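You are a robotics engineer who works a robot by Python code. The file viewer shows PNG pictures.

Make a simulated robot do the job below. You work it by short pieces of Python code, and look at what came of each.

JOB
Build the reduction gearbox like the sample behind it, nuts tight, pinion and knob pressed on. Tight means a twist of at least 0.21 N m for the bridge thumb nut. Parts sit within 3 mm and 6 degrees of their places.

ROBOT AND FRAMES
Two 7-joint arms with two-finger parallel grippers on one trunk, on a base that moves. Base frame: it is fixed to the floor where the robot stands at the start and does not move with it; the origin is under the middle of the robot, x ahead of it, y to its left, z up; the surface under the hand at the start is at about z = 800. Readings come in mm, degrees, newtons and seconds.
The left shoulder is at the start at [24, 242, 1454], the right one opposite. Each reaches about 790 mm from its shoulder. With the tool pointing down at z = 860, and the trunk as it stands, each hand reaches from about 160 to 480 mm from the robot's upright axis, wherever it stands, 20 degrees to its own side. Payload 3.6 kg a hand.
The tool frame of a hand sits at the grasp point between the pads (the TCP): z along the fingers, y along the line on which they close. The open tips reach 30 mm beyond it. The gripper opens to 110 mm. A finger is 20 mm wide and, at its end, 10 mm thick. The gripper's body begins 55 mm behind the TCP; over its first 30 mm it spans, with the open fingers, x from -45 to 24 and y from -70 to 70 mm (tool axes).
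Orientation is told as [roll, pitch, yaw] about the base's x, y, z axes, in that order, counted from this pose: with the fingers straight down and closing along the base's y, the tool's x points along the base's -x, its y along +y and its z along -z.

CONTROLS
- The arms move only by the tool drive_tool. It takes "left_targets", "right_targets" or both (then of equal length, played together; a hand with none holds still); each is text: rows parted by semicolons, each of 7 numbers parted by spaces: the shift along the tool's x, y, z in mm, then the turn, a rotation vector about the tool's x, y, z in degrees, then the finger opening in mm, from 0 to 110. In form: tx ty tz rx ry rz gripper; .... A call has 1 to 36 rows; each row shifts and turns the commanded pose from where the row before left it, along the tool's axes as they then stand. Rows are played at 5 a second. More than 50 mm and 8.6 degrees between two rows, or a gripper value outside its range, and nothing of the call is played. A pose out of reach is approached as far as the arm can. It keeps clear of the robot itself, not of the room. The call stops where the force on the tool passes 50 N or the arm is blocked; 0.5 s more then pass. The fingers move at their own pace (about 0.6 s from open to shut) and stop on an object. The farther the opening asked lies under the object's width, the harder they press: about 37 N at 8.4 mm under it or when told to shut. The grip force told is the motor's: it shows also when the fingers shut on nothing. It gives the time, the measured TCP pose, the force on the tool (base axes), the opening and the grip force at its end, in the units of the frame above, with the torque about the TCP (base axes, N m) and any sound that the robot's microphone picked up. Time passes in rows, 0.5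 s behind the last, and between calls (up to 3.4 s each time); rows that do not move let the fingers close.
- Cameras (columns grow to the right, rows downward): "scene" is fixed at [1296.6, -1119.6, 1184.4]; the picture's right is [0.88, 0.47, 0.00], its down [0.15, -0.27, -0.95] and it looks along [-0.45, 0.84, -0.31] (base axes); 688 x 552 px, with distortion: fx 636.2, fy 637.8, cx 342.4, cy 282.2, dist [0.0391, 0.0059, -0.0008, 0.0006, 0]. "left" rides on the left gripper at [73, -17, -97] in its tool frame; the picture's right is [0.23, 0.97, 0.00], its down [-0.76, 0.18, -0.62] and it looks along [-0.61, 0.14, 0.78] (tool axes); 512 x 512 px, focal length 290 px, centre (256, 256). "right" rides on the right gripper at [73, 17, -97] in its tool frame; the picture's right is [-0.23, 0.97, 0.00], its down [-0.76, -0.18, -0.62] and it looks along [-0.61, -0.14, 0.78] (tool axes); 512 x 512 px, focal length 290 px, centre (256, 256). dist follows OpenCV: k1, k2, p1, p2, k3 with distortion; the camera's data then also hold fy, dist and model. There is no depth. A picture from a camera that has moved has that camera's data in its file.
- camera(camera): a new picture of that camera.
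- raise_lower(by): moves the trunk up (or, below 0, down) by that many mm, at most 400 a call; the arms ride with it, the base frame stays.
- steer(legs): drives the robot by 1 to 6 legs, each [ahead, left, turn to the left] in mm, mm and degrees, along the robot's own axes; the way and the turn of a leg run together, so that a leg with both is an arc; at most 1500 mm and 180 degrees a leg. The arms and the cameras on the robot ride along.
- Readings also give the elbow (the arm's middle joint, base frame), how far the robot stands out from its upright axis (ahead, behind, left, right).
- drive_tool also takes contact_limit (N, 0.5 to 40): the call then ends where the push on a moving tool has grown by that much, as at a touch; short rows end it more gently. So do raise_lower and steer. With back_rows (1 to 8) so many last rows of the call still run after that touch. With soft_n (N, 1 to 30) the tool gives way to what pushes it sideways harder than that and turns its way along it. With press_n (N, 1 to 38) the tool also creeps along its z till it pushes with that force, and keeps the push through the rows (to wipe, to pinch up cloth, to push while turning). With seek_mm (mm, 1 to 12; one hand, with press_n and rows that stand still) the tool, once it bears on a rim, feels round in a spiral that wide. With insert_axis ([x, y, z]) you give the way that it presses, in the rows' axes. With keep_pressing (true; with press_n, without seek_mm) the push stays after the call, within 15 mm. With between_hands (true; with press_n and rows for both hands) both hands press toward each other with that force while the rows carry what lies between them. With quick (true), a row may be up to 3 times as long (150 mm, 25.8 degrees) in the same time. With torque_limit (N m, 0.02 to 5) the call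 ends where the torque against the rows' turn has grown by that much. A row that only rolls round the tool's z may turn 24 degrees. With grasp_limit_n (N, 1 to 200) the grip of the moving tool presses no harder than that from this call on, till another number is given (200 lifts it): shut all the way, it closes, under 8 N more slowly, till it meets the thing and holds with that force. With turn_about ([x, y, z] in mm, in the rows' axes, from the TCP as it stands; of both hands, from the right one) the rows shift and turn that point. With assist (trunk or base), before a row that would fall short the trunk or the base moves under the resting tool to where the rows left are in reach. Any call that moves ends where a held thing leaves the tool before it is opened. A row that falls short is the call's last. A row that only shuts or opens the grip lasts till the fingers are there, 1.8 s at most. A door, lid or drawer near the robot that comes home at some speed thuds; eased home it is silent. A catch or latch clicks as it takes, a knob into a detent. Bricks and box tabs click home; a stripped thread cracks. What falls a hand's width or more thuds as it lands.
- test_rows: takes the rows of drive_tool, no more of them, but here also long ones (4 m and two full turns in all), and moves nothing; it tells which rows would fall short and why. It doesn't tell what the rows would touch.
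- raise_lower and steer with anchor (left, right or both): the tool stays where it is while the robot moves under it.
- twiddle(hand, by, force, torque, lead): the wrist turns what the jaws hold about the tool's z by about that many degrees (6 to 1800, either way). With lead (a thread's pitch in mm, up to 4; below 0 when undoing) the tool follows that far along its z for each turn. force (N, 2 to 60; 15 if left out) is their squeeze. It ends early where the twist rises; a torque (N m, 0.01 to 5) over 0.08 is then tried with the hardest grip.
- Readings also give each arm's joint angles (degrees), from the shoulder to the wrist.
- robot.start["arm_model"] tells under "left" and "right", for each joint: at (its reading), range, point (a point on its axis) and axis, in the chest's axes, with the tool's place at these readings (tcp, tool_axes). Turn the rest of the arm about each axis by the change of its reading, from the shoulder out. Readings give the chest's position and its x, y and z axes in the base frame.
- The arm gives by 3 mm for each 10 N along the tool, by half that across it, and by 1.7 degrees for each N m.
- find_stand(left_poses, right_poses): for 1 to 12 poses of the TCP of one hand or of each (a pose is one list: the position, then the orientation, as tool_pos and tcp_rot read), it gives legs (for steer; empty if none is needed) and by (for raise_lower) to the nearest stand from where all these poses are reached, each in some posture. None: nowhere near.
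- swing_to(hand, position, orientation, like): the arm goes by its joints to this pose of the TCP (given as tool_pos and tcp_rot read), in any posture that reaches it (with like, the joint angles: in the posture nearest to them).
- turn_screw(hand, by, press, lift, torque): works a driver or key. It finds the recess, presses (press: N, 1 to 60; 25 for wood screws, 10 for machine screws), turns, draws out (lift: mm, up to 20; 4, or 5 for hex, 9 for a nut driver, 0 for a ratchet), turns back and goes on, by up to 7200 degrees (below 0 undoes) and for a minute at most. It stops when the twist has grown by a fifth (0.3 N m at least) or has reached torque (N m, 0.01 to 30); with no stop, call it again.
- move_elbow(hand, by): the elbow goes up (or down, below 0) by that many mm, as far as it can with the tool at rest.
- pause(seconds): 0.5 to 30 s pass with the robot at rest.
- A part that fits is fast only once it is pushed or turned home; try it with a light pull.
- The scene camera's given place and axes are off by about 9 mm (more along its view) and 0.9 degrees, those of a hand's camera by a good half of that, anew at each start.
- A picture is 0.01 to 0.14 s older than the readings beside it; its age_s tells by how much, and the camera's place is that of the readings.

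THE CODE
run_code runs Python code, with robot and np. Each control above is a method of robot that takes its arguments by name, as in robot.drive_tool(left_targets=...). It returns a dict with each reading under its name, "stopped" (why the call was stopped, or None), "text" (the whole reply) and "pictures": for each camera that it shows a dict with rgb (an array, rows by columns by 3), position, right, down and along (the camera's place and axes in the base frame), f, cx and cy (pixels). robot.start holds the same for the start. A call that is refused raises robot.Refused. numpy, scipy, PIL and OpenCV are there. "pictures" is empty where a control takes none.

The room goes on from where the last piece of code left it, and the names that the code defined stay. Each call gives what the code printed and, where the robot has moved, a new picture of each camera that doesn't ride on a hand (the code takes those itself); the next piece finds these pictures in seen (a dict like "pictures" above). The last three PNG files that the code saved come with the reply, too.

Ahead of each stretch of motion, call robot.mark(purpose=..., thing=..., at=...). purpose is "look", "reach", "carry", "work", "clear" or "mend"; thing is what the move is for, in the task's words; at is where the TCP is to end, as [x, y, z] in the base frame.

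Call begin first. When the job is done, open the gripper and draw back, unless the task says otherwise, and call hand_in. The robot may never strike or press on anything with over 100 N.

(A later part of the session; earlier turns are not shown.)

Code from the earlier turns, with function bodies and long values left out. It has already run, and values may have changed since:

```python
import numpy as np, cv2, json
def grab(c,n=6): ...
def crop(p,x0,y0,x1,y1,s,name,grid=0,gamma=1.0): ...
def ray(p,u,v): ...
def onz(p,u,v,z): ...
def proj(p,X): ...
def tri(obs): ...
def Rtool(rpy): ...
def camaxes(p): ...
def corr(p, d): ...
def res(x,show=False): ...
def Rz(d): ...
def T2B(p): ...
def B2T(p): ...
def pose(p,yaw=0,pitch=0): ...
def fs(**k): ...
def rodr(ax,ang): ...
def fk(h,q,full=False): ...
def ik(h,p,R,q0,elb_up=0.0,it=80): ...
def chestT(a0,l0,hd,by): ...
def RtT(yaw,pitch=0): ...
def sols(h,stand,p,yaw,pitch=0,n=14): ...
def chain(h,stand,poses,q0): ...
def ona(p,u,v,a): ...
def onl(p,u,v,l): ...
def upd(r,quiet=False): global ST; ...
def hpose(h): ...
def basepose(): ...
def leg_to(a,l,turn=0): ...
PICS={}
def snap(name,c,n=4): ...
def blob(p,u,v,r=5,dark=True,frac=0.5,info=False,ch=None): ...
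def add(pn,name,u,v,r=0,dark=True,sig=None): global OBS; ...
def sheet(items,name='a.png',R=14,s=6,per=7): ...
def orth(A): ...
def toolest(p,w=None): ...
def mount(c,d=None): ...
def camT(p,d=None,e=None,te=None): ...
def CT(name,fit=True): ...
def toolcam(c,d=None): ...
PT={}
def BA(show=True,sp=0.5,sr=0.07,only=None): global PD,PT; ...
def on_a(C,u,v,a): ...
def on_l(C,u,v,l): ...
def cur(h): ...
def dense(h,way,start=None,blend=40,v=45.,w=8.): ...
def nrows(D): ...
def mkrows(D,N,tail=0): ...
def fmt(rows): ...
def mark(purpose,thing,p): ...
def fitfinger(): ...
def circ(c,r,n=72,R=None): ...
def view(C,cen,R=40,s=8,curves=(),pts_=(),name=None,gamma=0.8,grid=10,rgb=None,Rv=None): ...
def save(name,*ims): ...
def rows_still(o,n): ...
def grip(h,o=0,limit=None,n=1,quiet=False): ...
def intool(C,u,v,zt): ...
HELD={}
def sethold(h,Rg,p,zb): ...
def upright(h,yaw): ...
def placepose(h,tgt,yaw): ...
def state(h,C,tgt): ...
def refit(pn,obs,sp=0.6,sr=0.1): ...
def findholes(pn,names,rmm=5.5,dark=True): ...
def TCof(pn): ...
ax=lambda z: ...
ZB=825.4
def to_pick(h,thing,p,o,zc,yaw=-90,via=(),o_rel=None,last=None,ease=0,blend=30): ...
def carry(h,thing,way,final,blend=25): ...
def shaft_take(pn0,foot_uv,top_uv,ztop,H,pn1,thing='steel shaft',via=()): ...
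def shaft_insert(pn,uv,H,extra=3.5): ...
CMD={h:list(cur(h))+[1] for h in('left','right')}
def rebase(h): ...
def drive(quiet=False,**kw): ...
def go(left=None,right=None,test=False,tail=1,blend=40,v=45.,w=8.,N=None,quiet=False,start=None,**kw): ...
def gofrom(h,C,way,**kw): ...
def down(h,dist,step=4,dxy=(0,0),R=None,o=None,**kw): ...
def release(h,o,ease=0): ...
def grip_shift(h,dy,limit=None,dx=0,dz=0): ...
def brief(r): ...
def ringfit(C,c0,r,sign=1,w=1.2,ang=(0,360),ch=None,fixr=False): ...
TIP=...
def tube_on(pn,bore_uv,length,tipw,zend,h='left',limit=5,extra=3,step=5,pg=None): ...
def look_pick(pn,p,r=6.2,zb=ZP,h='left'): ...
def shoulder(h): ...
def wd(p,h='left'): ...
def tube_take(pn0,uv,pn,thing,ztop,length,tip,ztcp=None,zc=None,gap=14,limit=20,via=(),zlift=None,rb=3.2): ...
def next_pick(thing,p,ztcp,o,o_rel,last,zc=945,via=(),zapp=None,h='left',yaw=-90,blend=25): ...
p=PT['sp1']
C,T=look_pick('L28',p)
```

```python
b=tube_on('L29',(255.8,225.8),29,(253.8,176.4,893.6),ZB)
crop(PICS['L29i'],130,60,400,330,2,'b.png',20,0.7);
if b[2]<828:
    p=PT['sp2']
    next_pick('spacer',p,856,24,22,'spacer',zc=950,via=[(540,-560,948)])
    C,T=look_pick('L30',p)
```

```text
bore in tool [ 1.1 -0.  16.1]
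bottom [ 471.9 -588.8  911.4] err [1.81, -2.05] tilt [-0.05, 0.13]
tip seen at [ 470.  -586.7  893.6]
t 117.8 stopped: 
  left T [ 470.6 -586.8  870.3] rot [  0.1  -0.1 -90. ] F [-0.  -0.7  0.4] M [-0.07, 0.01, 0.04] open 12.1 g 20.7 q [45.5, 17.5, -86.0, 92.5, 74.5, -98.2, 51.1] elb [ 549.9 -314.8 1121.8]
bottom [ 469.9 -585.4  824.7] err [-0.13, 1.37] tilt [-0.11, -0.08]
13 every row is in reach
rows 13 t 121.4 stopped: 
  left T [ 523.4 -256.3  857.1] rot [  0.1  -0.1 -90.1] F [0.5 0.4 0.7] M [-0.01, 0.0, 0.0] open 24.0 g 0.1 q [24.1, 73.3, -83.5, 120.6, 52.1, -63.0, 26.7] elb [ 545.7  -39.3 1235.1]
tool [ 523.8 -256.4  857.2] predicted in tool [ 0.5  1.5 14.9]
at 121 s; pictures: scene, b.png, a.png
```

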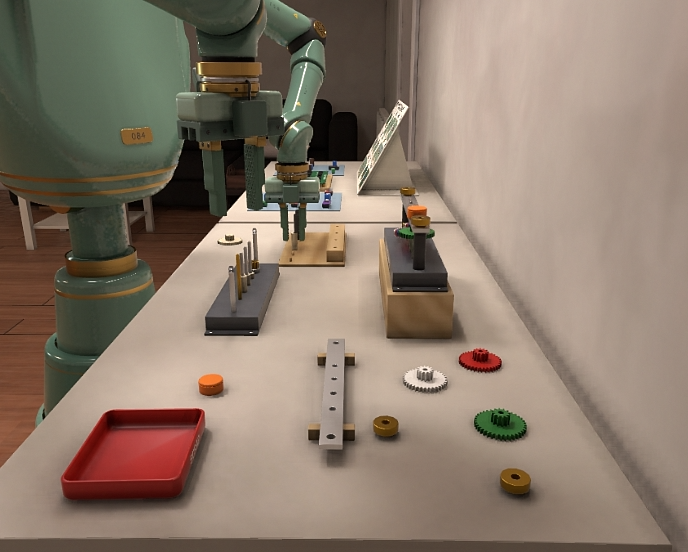

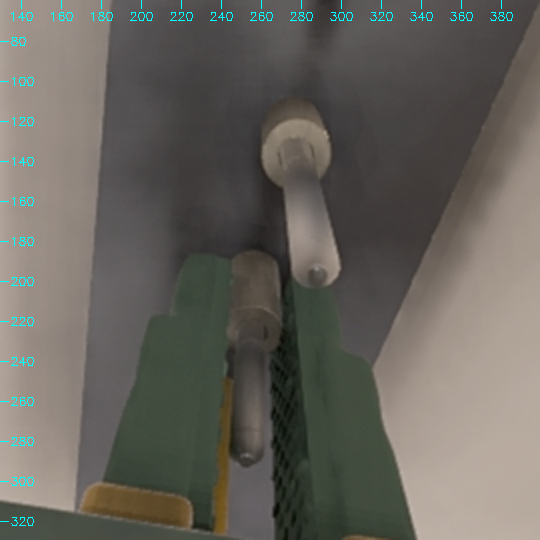

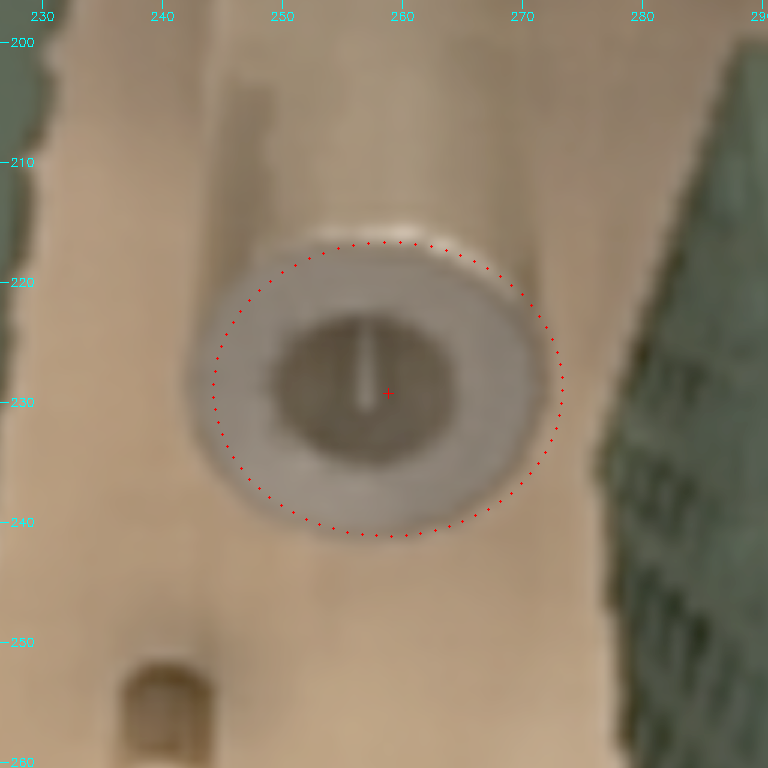

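```python
tube_take('L30',(256.9,229.0),'L31','spacer',842.3,38,TIP[4],gap=17)
```

```text
in tool [ 0.4  0.7 14.9]
t 122.6 stopped: 
  left T [ 525.2 -256.4  858.6] rot [  0.1  -0.1 -89.7] F [ 0.1  0.  -0.2] M [0.02, -0.01, -0.02] open 12.2 g 21.2 q [24.1, 73.5, -83.3, 120.6, 52.3, -62.9, 26.8] elb [ 543.3  -38.  1236.7]
13 every row is in reach
rows 13 t 126.5 stopped: 
  left T [ 470.2 -623.7  972.8] rot [  0.1  -0.1 -89.6] F [ 0.  -0.8  0.1] M [0.04, -0.02, -0.03] open 12.2 g 20.6 q [56.5, 14.3, -83.1, 99.6, 92.4, -113.5, 64.3] elb [ 575.9 -353.9 1164.6]
bottom [ 470.2 -622.9  918.8] err [-0.48, 0.23] tilt [-0.02, -0.0]
at 127 s; pictures: scene, a.png, b.png
```

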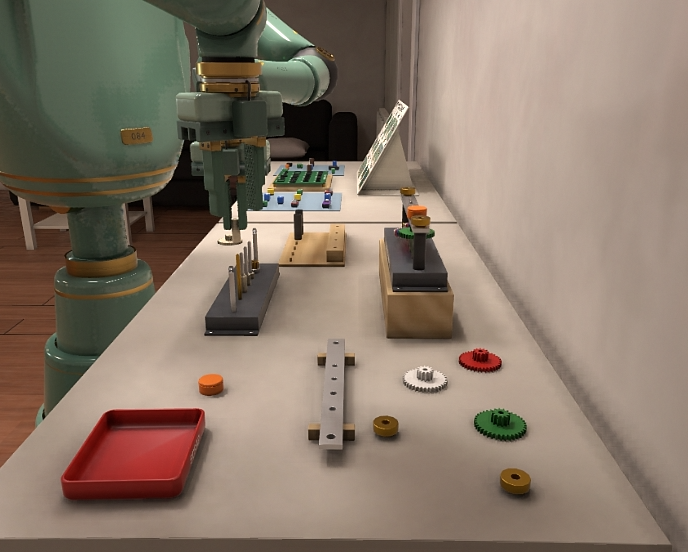

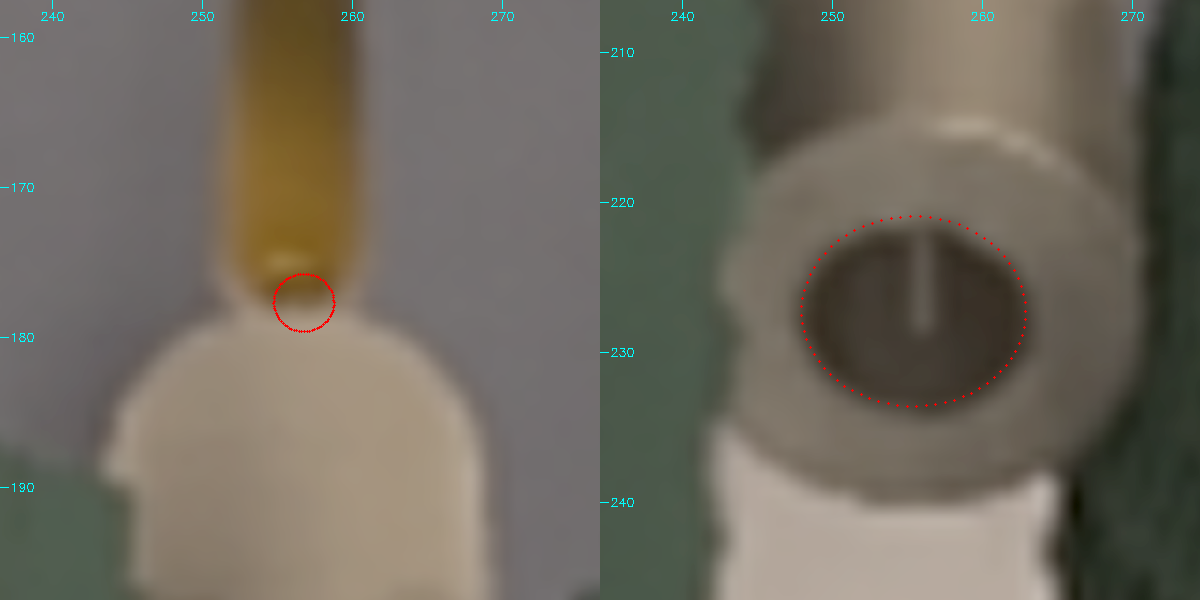

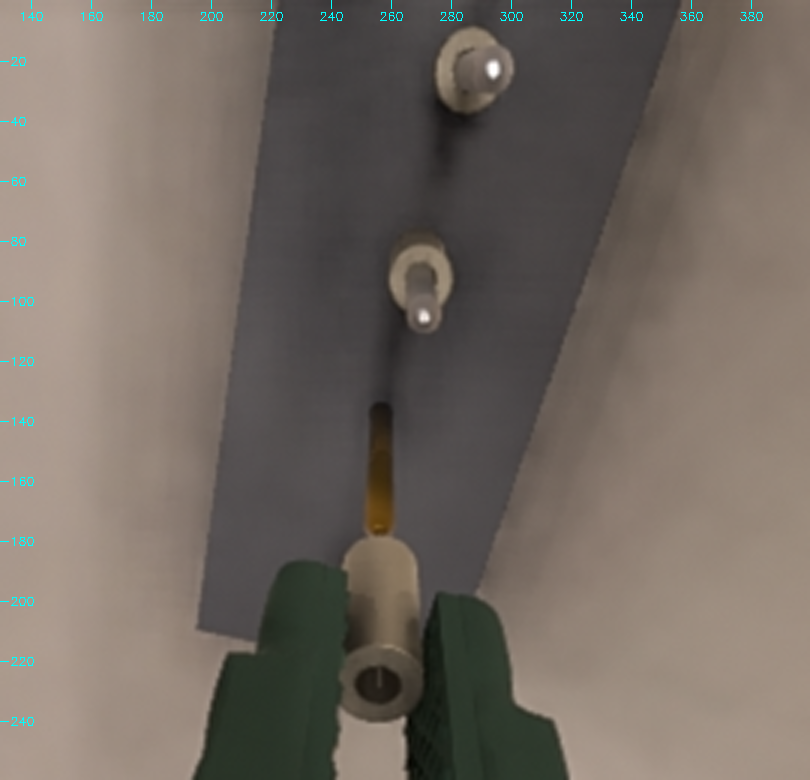

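```python
b=tube_on('L31',(255.6,228.0),38,(256.0,176.0,903),ZB)
crop(PICS['L31i'],130,60,400,330,2,'b.png',20,0.7);
if b[2]<828:
    p=PT['blackA']
    next_pick('pillar',p,878,28,22,'spacer',zc=955,via=[(545,-590,952),(560,-330,945)],zapp=920)
    C,T=look_pick('L32',p,8)
```

```text
bore in tool [ 0.1  0.2 15.9]
bottom [ 470.3 -623.2  918.8] err [0.27, -0.62] tilt [-0.02, -0.0]
tip seen at [ 470.  -622.5  903. ]
t 131.6 stopped: stopped in row 21 (left hand): the force on the tool changed by as much as was asked; the 
  left T [ 472.3 -623.9  876.5] rot [  0.1  -0.2 -89.6] F [-1.1  0.   1.4] M [0.05, 0.03, 0.04] open 12.2 g 20.1 q [47.2, 11.6, -84.5, 85.5, 76.3, -99.0, 49.6] elb [ 543.5 -349.3 1127.2]
bottom [ 471.9 -623.2  822.7] err [1.83, -0.67] tilt [-0.06, -0.07]
16 every row is in reach
rows 16 t 136.2 stopped: 
  left T [ 524.7 -167.6  879.7] rot [  0.1   0.  -90.2] F [ 1.4 -0.  -0.5] M [-0.01, -0.03, 0.03] open 28.1 g 0.2 q [20.7, 88.3, -87.6, 122.8, 45.5, -46.1, 19.1] elb [ 528.2   -0.3 1307.4]
tool [ 524.  -166.6  879.5] predicted in tool [-1.1  0.7 15.4]
at 136 s; pictures: scene, b.png, a.png
```

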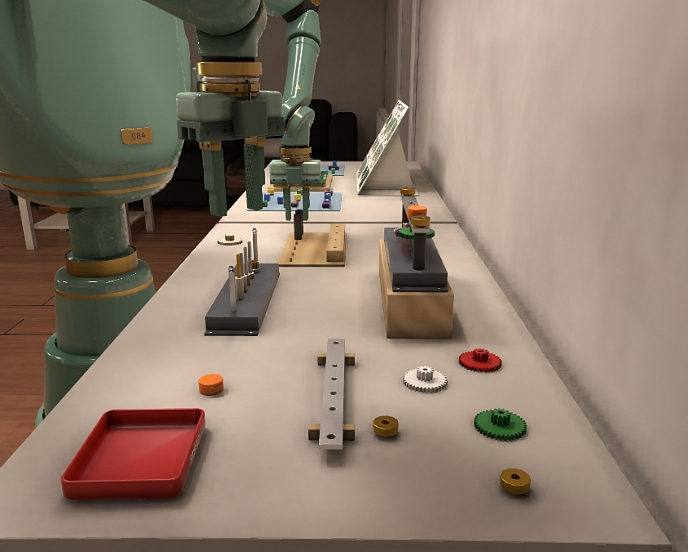

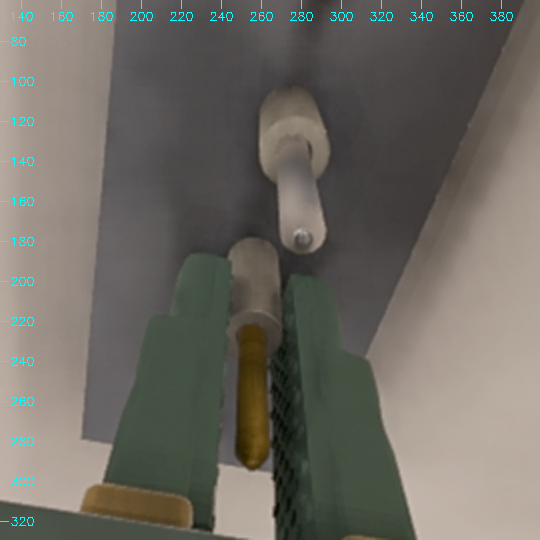

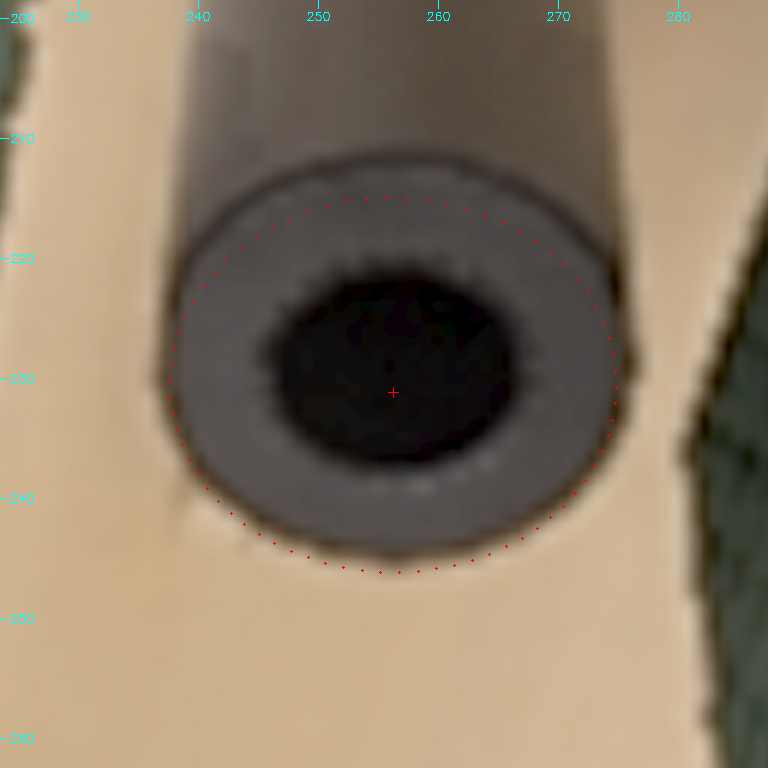

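```python
tube_take('L32',(256.4,229.0),'L33','pillar',864.1,60,PT['st2'],gap=21,rb=4.4,limit=22)
```

```text
in tool [ 0.   0.5 15.4]
t 136.9 stopped: 
  left T [ 524.5 -167.8  880. ] rot [  0.1   0.  -90.2] F [ 0.4  0.6 -0.3] M [0.0, 0.03, 0.02] open 17.0 g 19.2 q [20.7, 88.4, -87.5, 122.8, 45.6, -46.2, 19.0] elb [ 528.2   -0.3 1307.4]
16 every row is in reach
rows 16 t 140.7 stopped: 
  left T [ 470.7 -680.   993.5] rot [  0.1   0.1 -90.2] F [-0.1 -0.7 -0.2] M [-0.01, -0.0, -0.01] open 17.0 g 19.2 q [60.8, 4.8, -81.4, 87.1, 96.0, -114.5, 61.0] elb [ 560.1 -403.7 1186. ]
bottom [ 470.8 -679.9  918. ] err [-0.23, -0.69] tilt [0.03, 0.08]
at 141 s; pictures: scene, a.png, b.png
```

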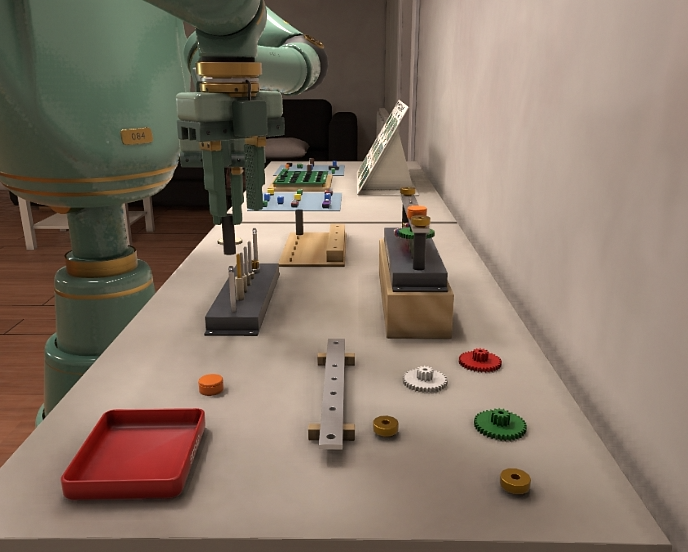

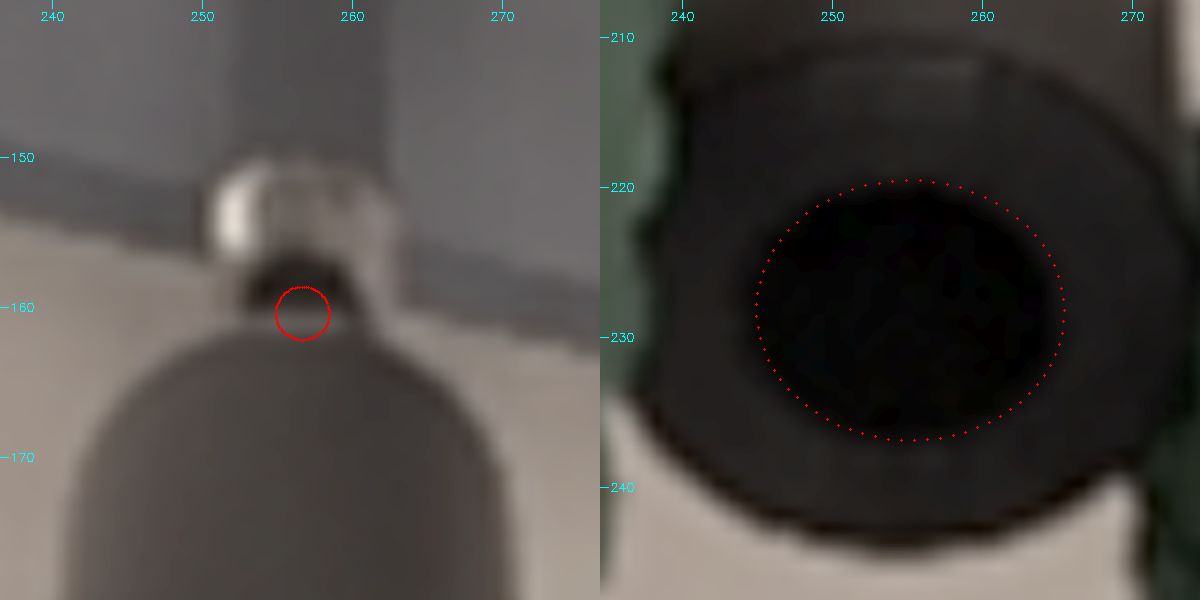

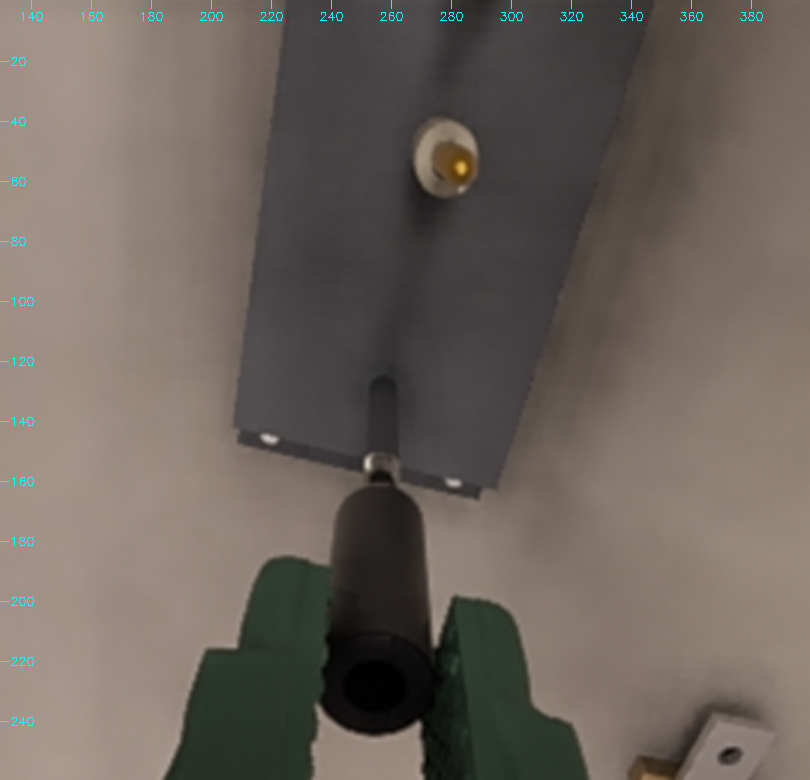

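```python
b=tube_on('L33',(254.9,228.3),60,(256.6,160.6,898.1),ZB)
crop(PICS['L33i'],130,60,400,330,2,'b.png',20,0.7);
if b[2]<828:
    p=np.array([524.4,-123.8,864.1])
    next_pick('pillar',p,878,28,27,'pillar',zc=955,via=[(550,-640,952),(560,-330,945)],zapp=920)
    C,T=look_pick('L34',p,8.4)
```

```text
bore in tool [ 0.  -0.1 15.7]
bottom [ 470.7 -679.9  918. ] err [-0.34, -0.54] tilt [0.03, 0.08]
tip seen at [ 471.  -679.3  898.1]
t 142.7 stopped: stopped in row 7 (left hand): the force on the tool changed by as much as was asked; the c
  left T [ 472.2 -680.7  973. ] rot [  0.1   0.  -90.2] F [ 0.4 -0.6  1.1] M [-0.05, -0.01, 0.01] open 17.0 g 19.6 q [58.7, 4.4, -81.7, 84.6, 92.3, -111.8, 57.9] elb [ 552.3 -401.4 1171.7]
bottom [ 472.3 -681.   898.1] err [1.33, -1.66] tilt [0.06, -0.02]
at 143 s; pictures: scene, b.png
```

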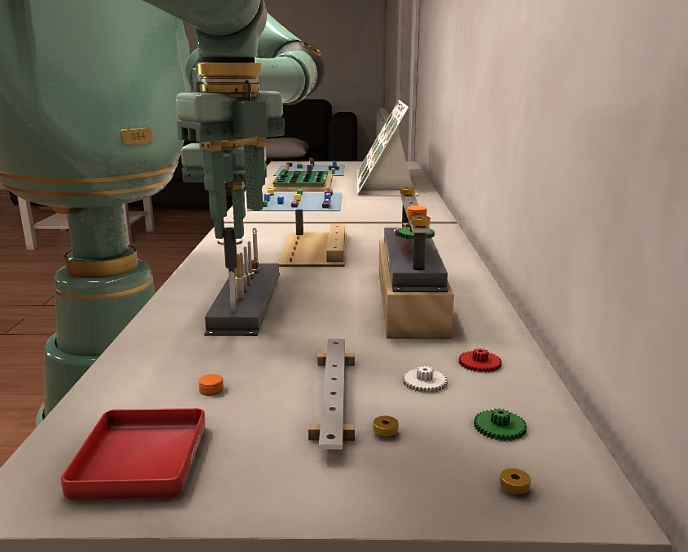

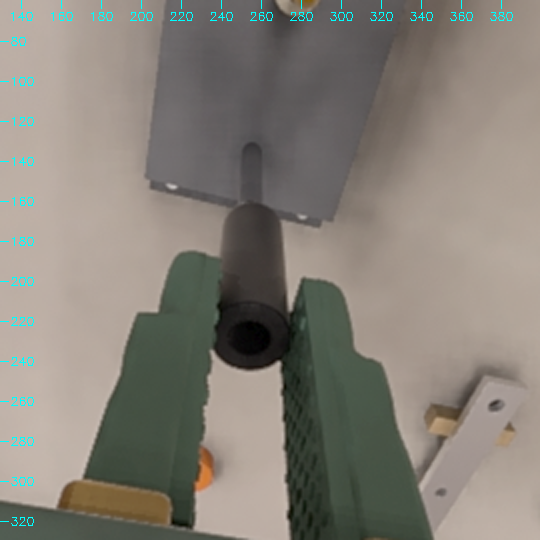

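```python
C=CT('L33i');C0_=CT('L33');T=TCof('L33i');b=HELD['left']['b']
foot=np.array([PT['st2'][0],PT['st2'][1],ZB])
save('a.png',view(C0_,(256,150),30,10,[circ(foot,4)],gamma=0.7),view(C,(256,150),30,10,[circ(foot,4),circ(C['t']+C['R']@b,8.4)],gamma=0.7))
Sx=snap('S1','scene',8);S=CT('S1')
save('b.png',view(S,(231,265),22,14,[circ(PT['st2'],4),circ(PT['st2'],8.4)],gamma=0.7),view(C,(250,160),55,6,[],[PT['bc3'],PT['bc4']]))
```

```text
at 143 s; pictures: a.png, b.png
```

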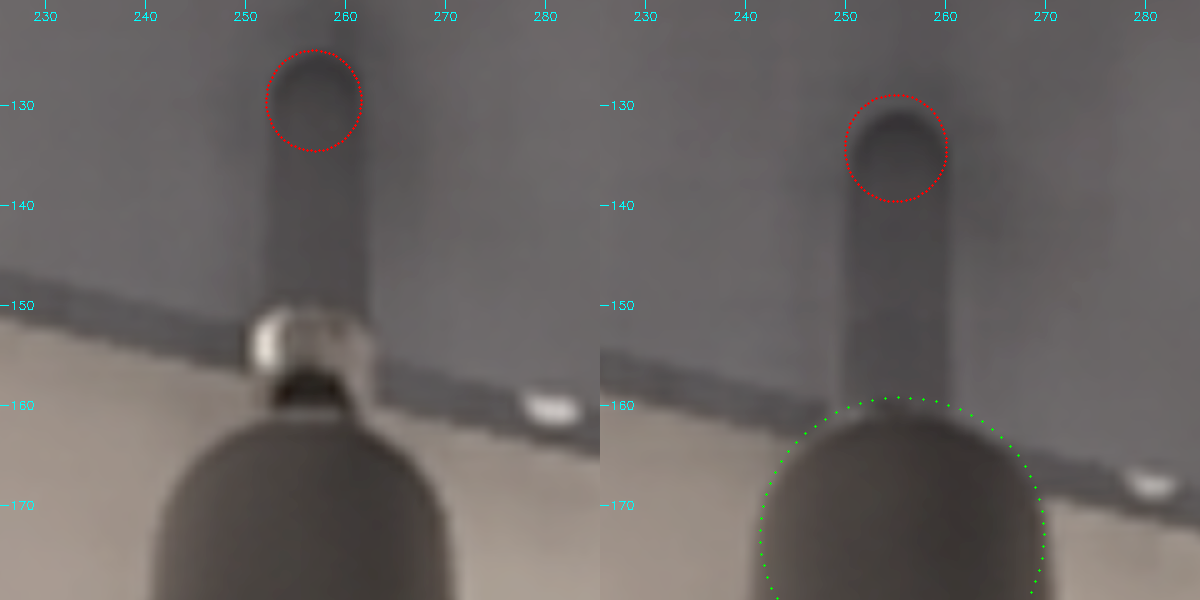

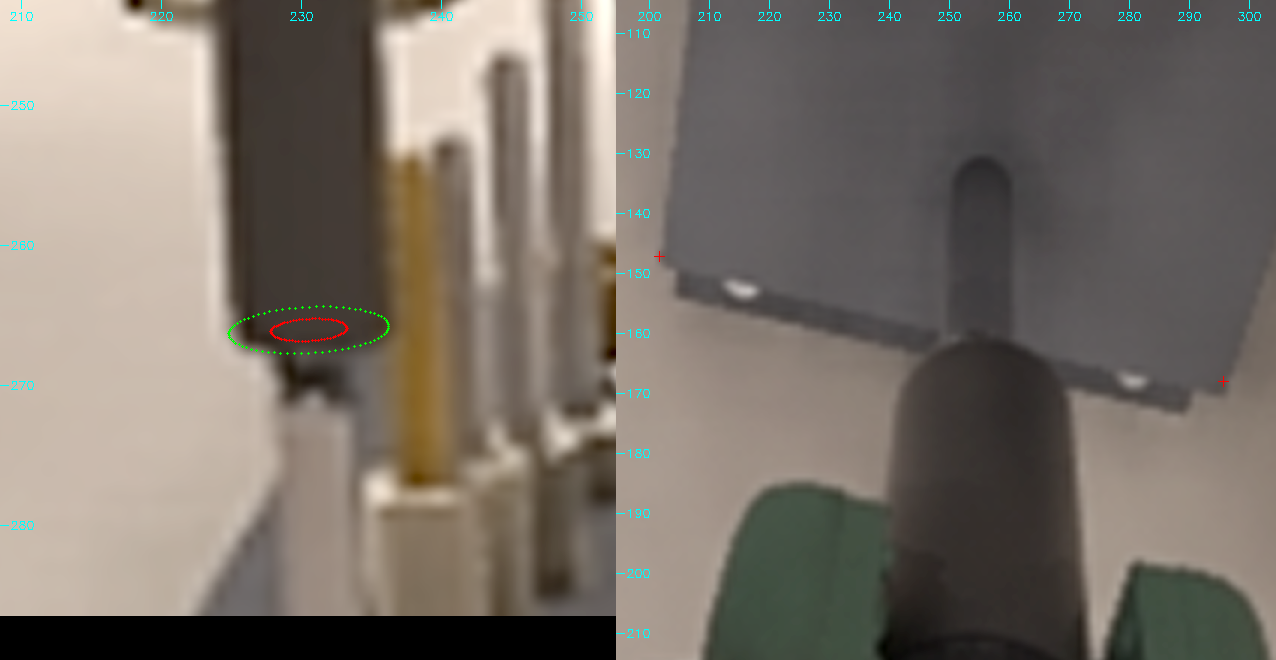

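```python
mark('mend','pillar',(471,-679.3,901))
r=down('left',76,4,dxy=(-0.5,1.5),contact_limit=5)
snap('L33j','left');b=state('left',CT('L33j'),PT['st2'])
crop(PICS['L33j'],130,60,400,330,2,'b.png',20,0.7);
```

```text
t 144.2 stopped: stopped in row 5 (left hand): the force on the tool changed by as much as was asked; the c
  left T [ 472.2 -679.1  963.4] rot [  0.    0.  -90.2] F [ 0.5 -0.8 -0.2] M [-0.08, 0.03, -0.03] open 17.0 g 19.5 q [57.6, 4.6, -82.0, 84.2, 90.8, -110.5, 56.9] elb [ 552.6 -400.2 1169. ]
bottom [ 471.3 -678.7  887.8] err [0.31, 0.48] tilt [-0.04, -0.0]
at 144 s; pictures: scene, b.png
```

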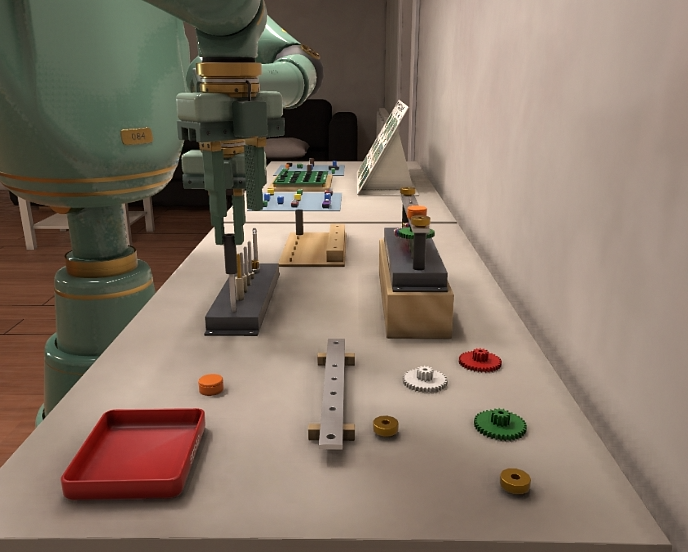

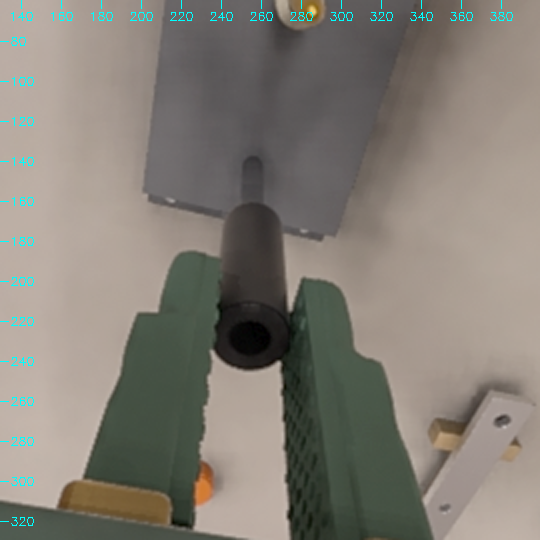

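```python
mark('carry','pillar',(471,-679.3,901))
r=down('left',65,5,contact_limit=8)
snap('L33k','left');b=state('left',CT('L33k'),PT['st2'])
crop(PICS['L33k'],130,60,400,330,2,'b.png',20,0.7);
if b[2]<828:
    p=np.array([524.4,-123.8,864.1])
    next_pick('pillar',p,878,28,27,'pillar',zc=955,via=[(550,-640,952),(560,-330,945)],zapp=920)
    C,T=look_pick('L34',p,8.4)
```

```text
t 147.1 stopped: 
  left T [ 469.5 -677.5  901.3] rot [  0.    0.1 -90.2] F [-0.8  0.8  3.8] M [0.04, 0.05, 0.01] open 17.0 g 19.7 q [51.8, 2.4, -83.3, 74.5, 80.7, -100.7, 47.3] elb [ 529.6 -397.3 1142.1]
bottom [ 470.5 -677.3  824.9] err [-0.56, 1.9] tilt [-0.04, 0.08]
18 every row is in reach
rows 18 t 152.6 stopped: 
  left T [ 523.2 -122.4  877.5] rot [ -0.1   0.3 -89.9] F [-1.2  1.   0.9] M [-0.01, -0.0, 0.01] open 28.1 g 0.1 q [19.5, 92.3, -91.3, 119.3, 41.1, -36.3, 15.8] elb [ 523.3    3.7 1329.7]
tool [ 522.8 -122.8  877.9] predicted in tool [-1.1  1.6 13.8]
at 153 s; pictures: scene, b.png, a.png
```

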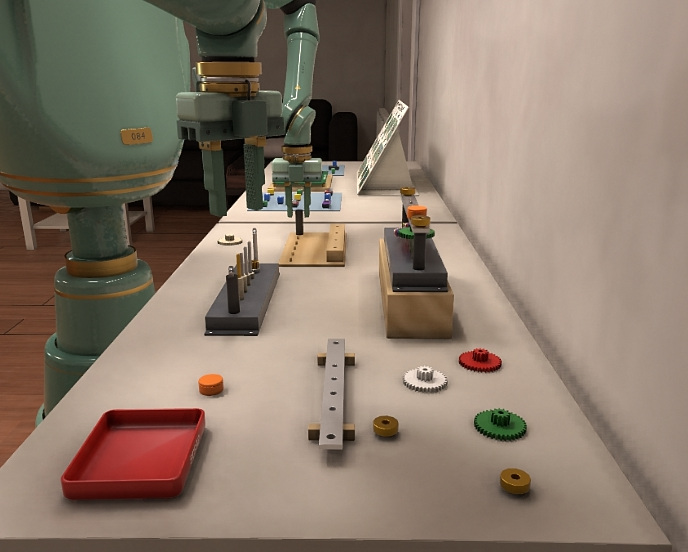

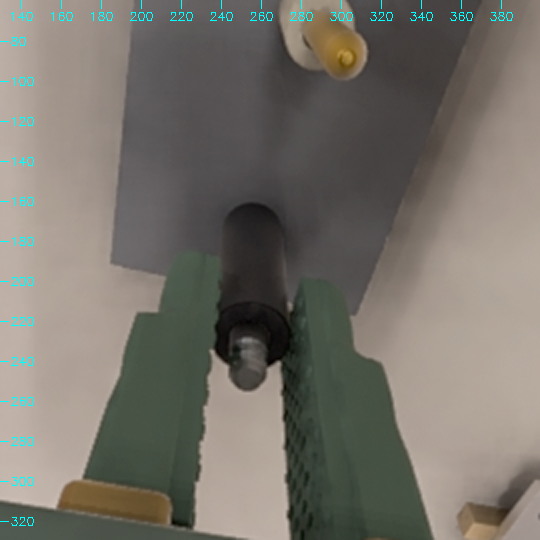

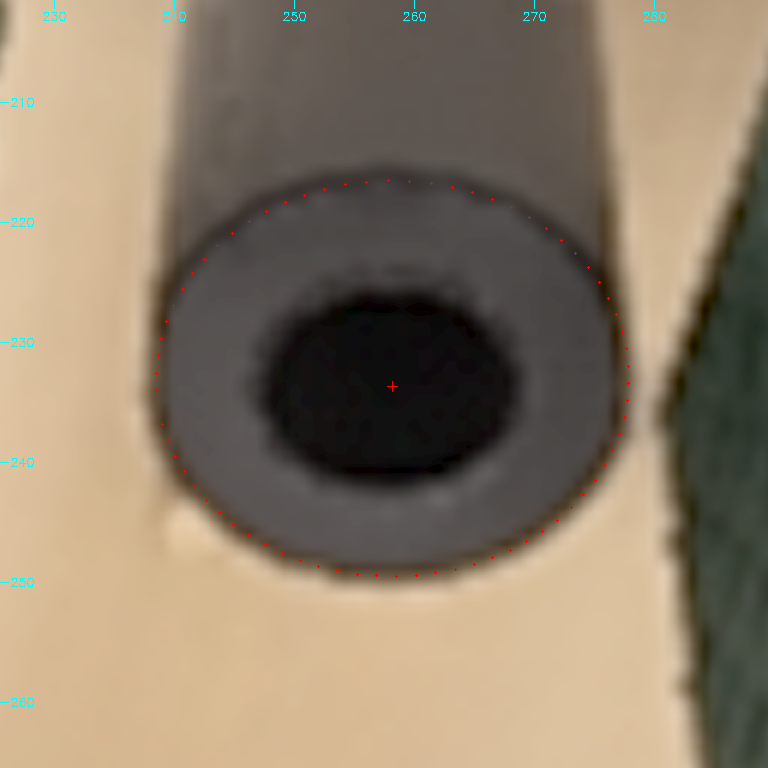

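```python
C=refit('L33k',[('bc3',np.array((184.7,191.2))),('bc4',np.array((307.3,216.5))),('st2',np.array((253.2,247.8)))])
print('foot in tool',C['R'].T@(foot-C['t']),HELD['left'])
im0=view(C,(256,205),70,5,[circ(foot,8.4)],[PT['bc3'],PT['bc4'],PT['st2']],gamma=0.6)
tube_take('L34',(257.9,233.6),'L35','pillar',864.1,60,PT['st1'],gap=21,rb=4.4,limit=22,via=[(560,-280,960)])
C=CT('L35');b=C['t']+C['R']@HELD['left']['b']
save('c.png',im0,view(C,b,25,12,[circ(b,8.4)],gamma=0.7))
```

```text
L33k pose corr [0.81, -0.53, 0.32, 0.16, 0.01, 0.04] res px [0.3, -0.1, -0.1, -1.0, -0.0, 0.6]
foot in tool [-1.6 -0.4 75.5] {'d': array([-0., -0.,  1.]), 'b': array([-0. , -0.2, 75.7])}
in tool [-1.1  1.5 13.8]
t 153.5 stopped: 
  left T [ 524.8 -123.9  878.3] rot [ -0.1   0.3 -89.9] F [-0.4 -0.4  0.6] M [-0.02, 0.02, -0.02] open 17.3 g 21.3 q [19.6, 92.3, -91.1, 119.3, 41.6, -36.3, 15.5] elb [ 523.3    3.7 1329.7]
12 every row is in reach
rows 12 t 156.3 stopped: 
  left T [ 471.3 -443.9  993.5] rot [ -0.1   0.3 -89.9] F [ 0.4 -0.1  0.5] M [-0.0, -0.02, -0.02] open 17.3 g 20.8 q [48.7, 45.1, -82.3, 135.5, 90.4, -116.2, 70.2] elb [ 597.6 -184.1 1180.5]
bottom [ 471.5 -444.3  919.4] err [0.94, 0.15] tilt [0.0, 0.02]
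at 156 s; pictures: scene, a.png, b.png, c.png
```

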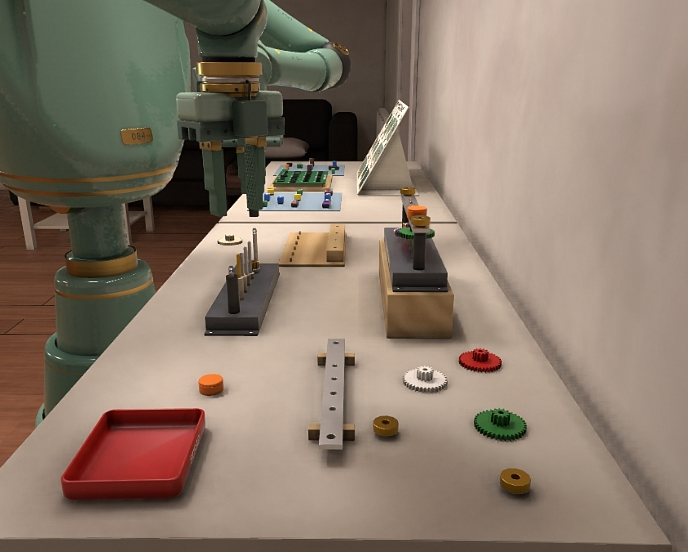

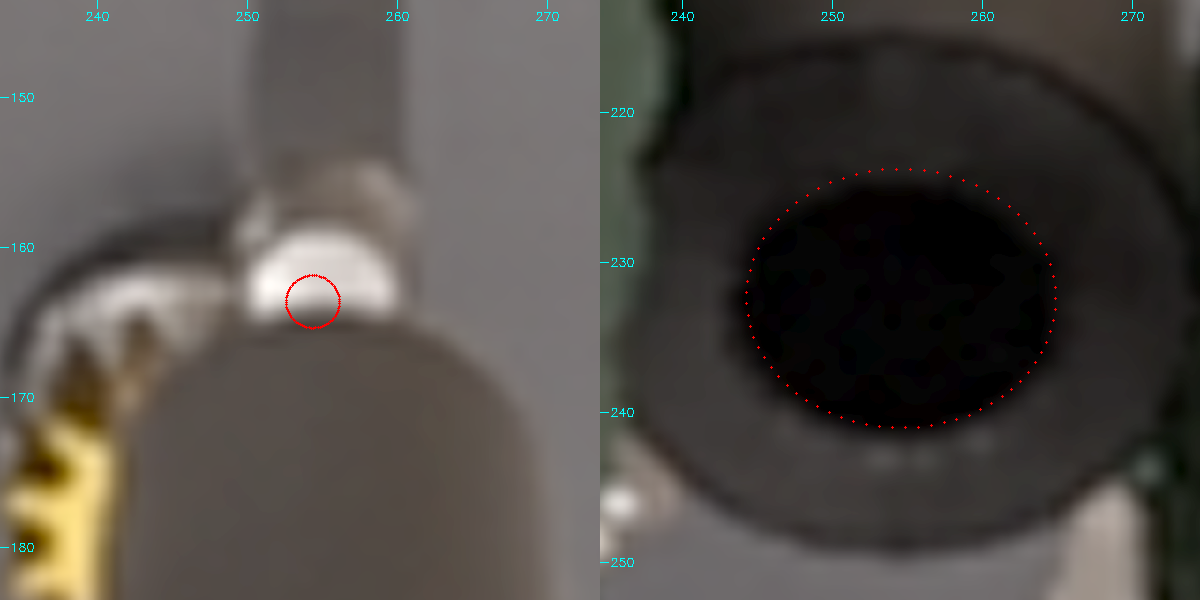

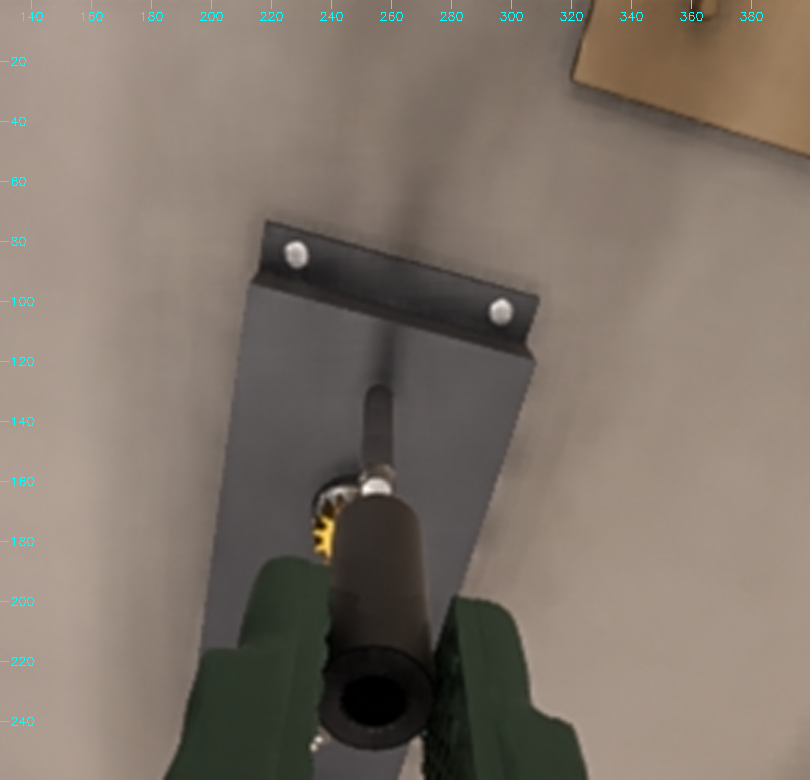

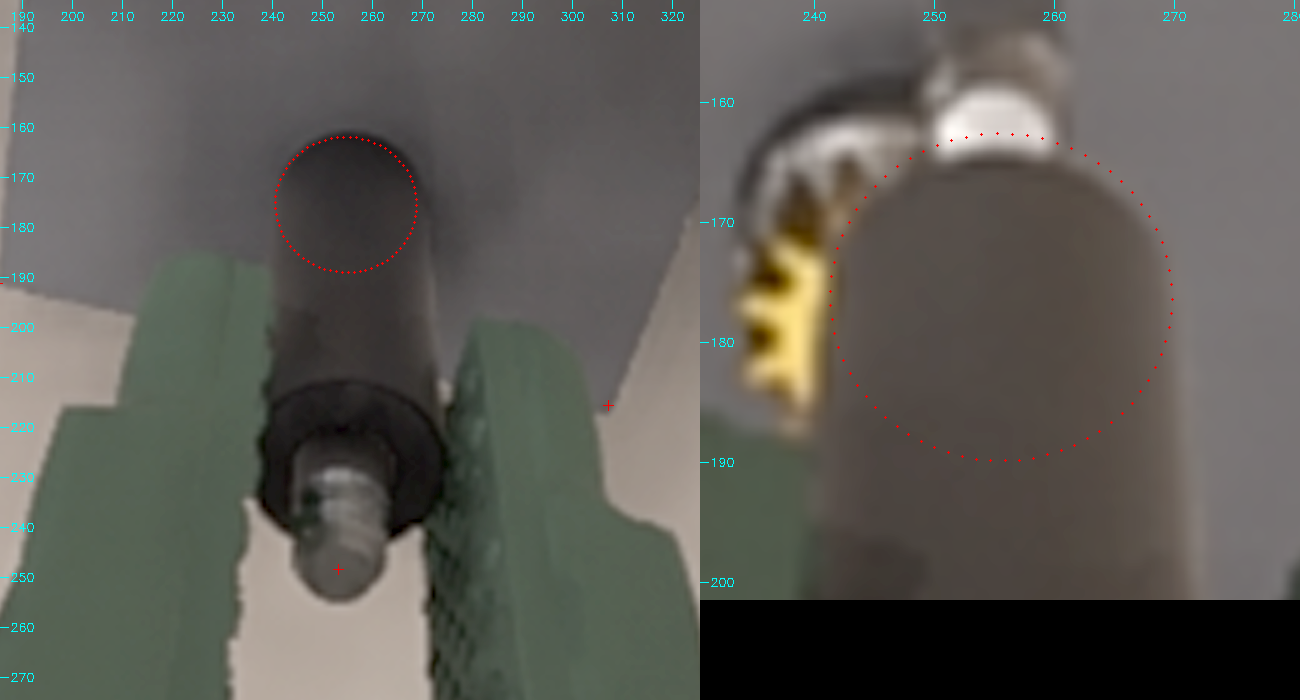

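```python
HELD['left']['b']=HELD['left']['b']+[-1.1,-0.15,0]
tw=onz(C,254.9,163.6,898.2);b=state('left',C,tw)
r=down('left',b[2]-ZB+3,5,dxy=tw[:2]-b[:2],contact_limit=8)
snap('L35i','left');b=state('left',CT('L35i'),PT['st1'])
crop(PICS['L35i'],130,60,400,330,2,'b.png',20,0.7);
```

```text
bottom [ 471.3 -445.4  919.4] err [0.46, -1.02] tilt [0.0, 0.02]
t 158.7 stopped: stopped in row 10 (left hand): the force on the tool changed by as much as was asked; the 
  left T [ 471.6 -443.5  962.6] rot [ -0.1   0.2 -89.9] F [-1.2 -0.8  0.1] M [-0.04, 0.0, -0.05] open 17.3 g 20.5 q [44.1, 44.8, -82.7, 131.4, 82.9, -111.6, 64.7] elb [ 585.8 -181.3 1165.6]
bottom [ 471.3 -445.5  887.8] err [0.81, -1.08] tilt [0.05, -0.09]
at 159 s; pictures: scene, b.png
```

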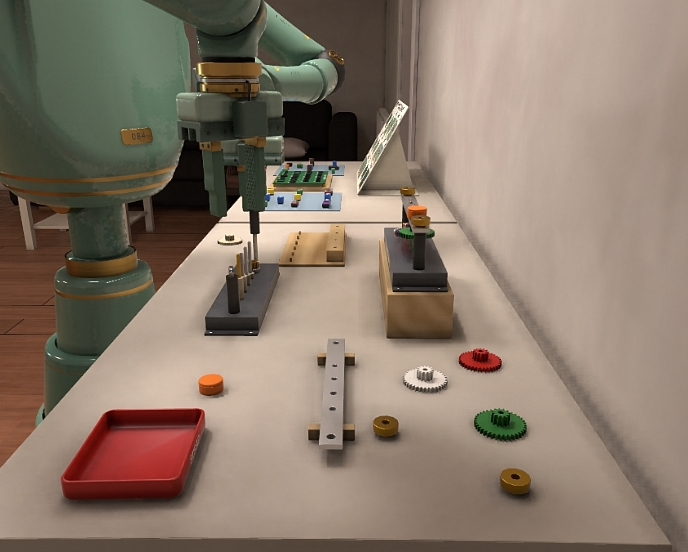

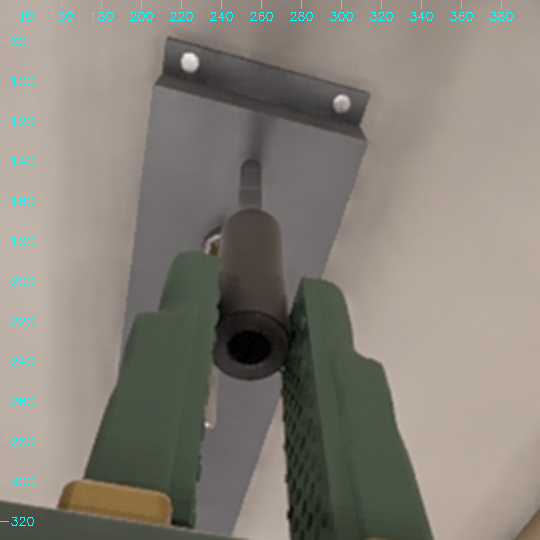

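```python
r=down('left',65,5,contact_limit=8)
snap('L35k','left');b=state('left',CT('L35k'),PT['st1'])
crop(PICS['L35k'],130,60,400,330,2,'b.png',20,0.7);
if b[2]<828:
    p=np.array([739,-305.8,817.7])
    next_pick('blue gear',p,840,34,27,'pillar',zc=950,via=[(600,-335,935)],zapp=885)
    snap('L36','left');C=CT('L36');print(C['t'],C['R'].T@(p-C['t']))
    save('a.png',view(C,p,70,7,[circ(p,3.2),circ(p,10.3),circ(p-[0,0,11.5],28)],gamma=0.6))
```

```text
t 159.7 stopped: stopped in row 2 (left hand): the force on the tool changed by as much as was asked; the c
  left T [ 471.6 -443.9  962.5] rot [ -0.1   0.2 -89.9] F [-0.5 -0.3  0.9] M [-0.04, 0.01, -0.02] open 17.3 g 20.3 q [44.1, 44.7, -82.7, 131.3, 83.0, -111.5, 64.7] elb [ 592.3 -178.4 1165.7]
bottom [ 471.3 -446.   887.7] err [0.76, -1.55] tilt [0.03, -0.1]
at 160 s; pictures: scene, b.png
```

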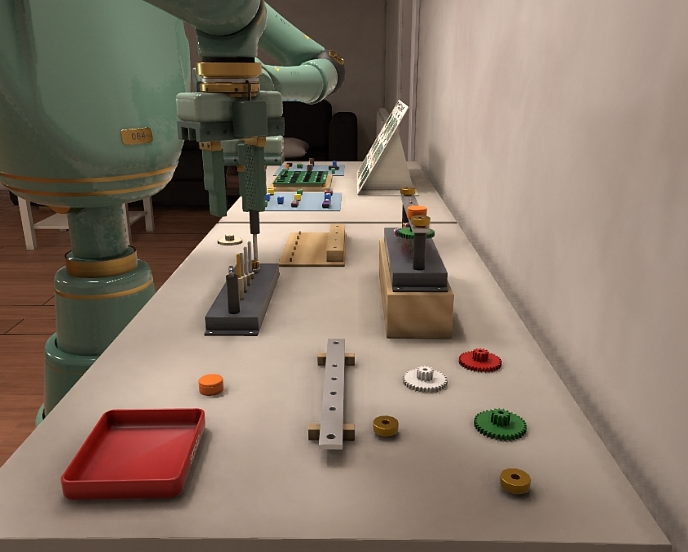

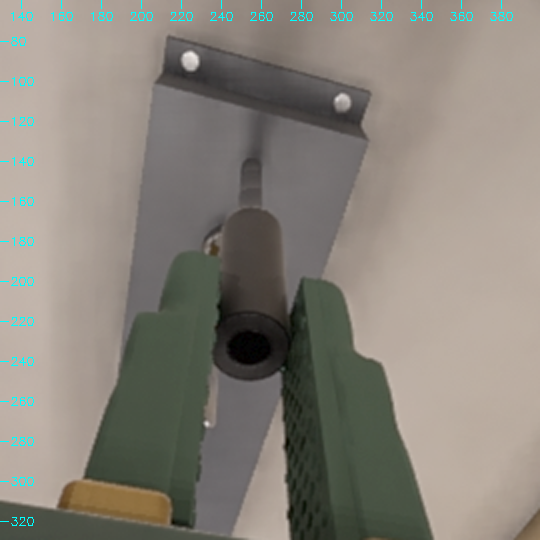

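```python
C=CT('L35k');u,v=proj(C,PT['scA']);sa=blob(PICS['L35k'],u,v,7,False)
foot=np.array([PT['st1'][0],PT['st1'][1],ZB]);b=C['t']+C['R']@HELD['left']['b']
print(sa,(u,v))
save('a.png',view(C,(256,155),22,16,[circ(foot,4),circ(b,8.4),circ((foot[0],foot[1],887.7),8.4)],gamma=0.7),view(C,(260,110),60,5,[],[PT['bc1'],PT['bc2'],PT['scA']]))
Sx=snap('S2','scene',8);S=CT('S2')
save('b.png',view(S,(254,238),16,18,[circ((foot[0],foot[1],887.7),8.4),circ((foot[0],foot[1],875),4)],gamma=0.7))
```

```text
(224.727546545078, 89.67264588852623) (np.float64(224.50797531907867), np.float64(89.06875500454973))
at 160 s; pictures: a.png, b.png
```

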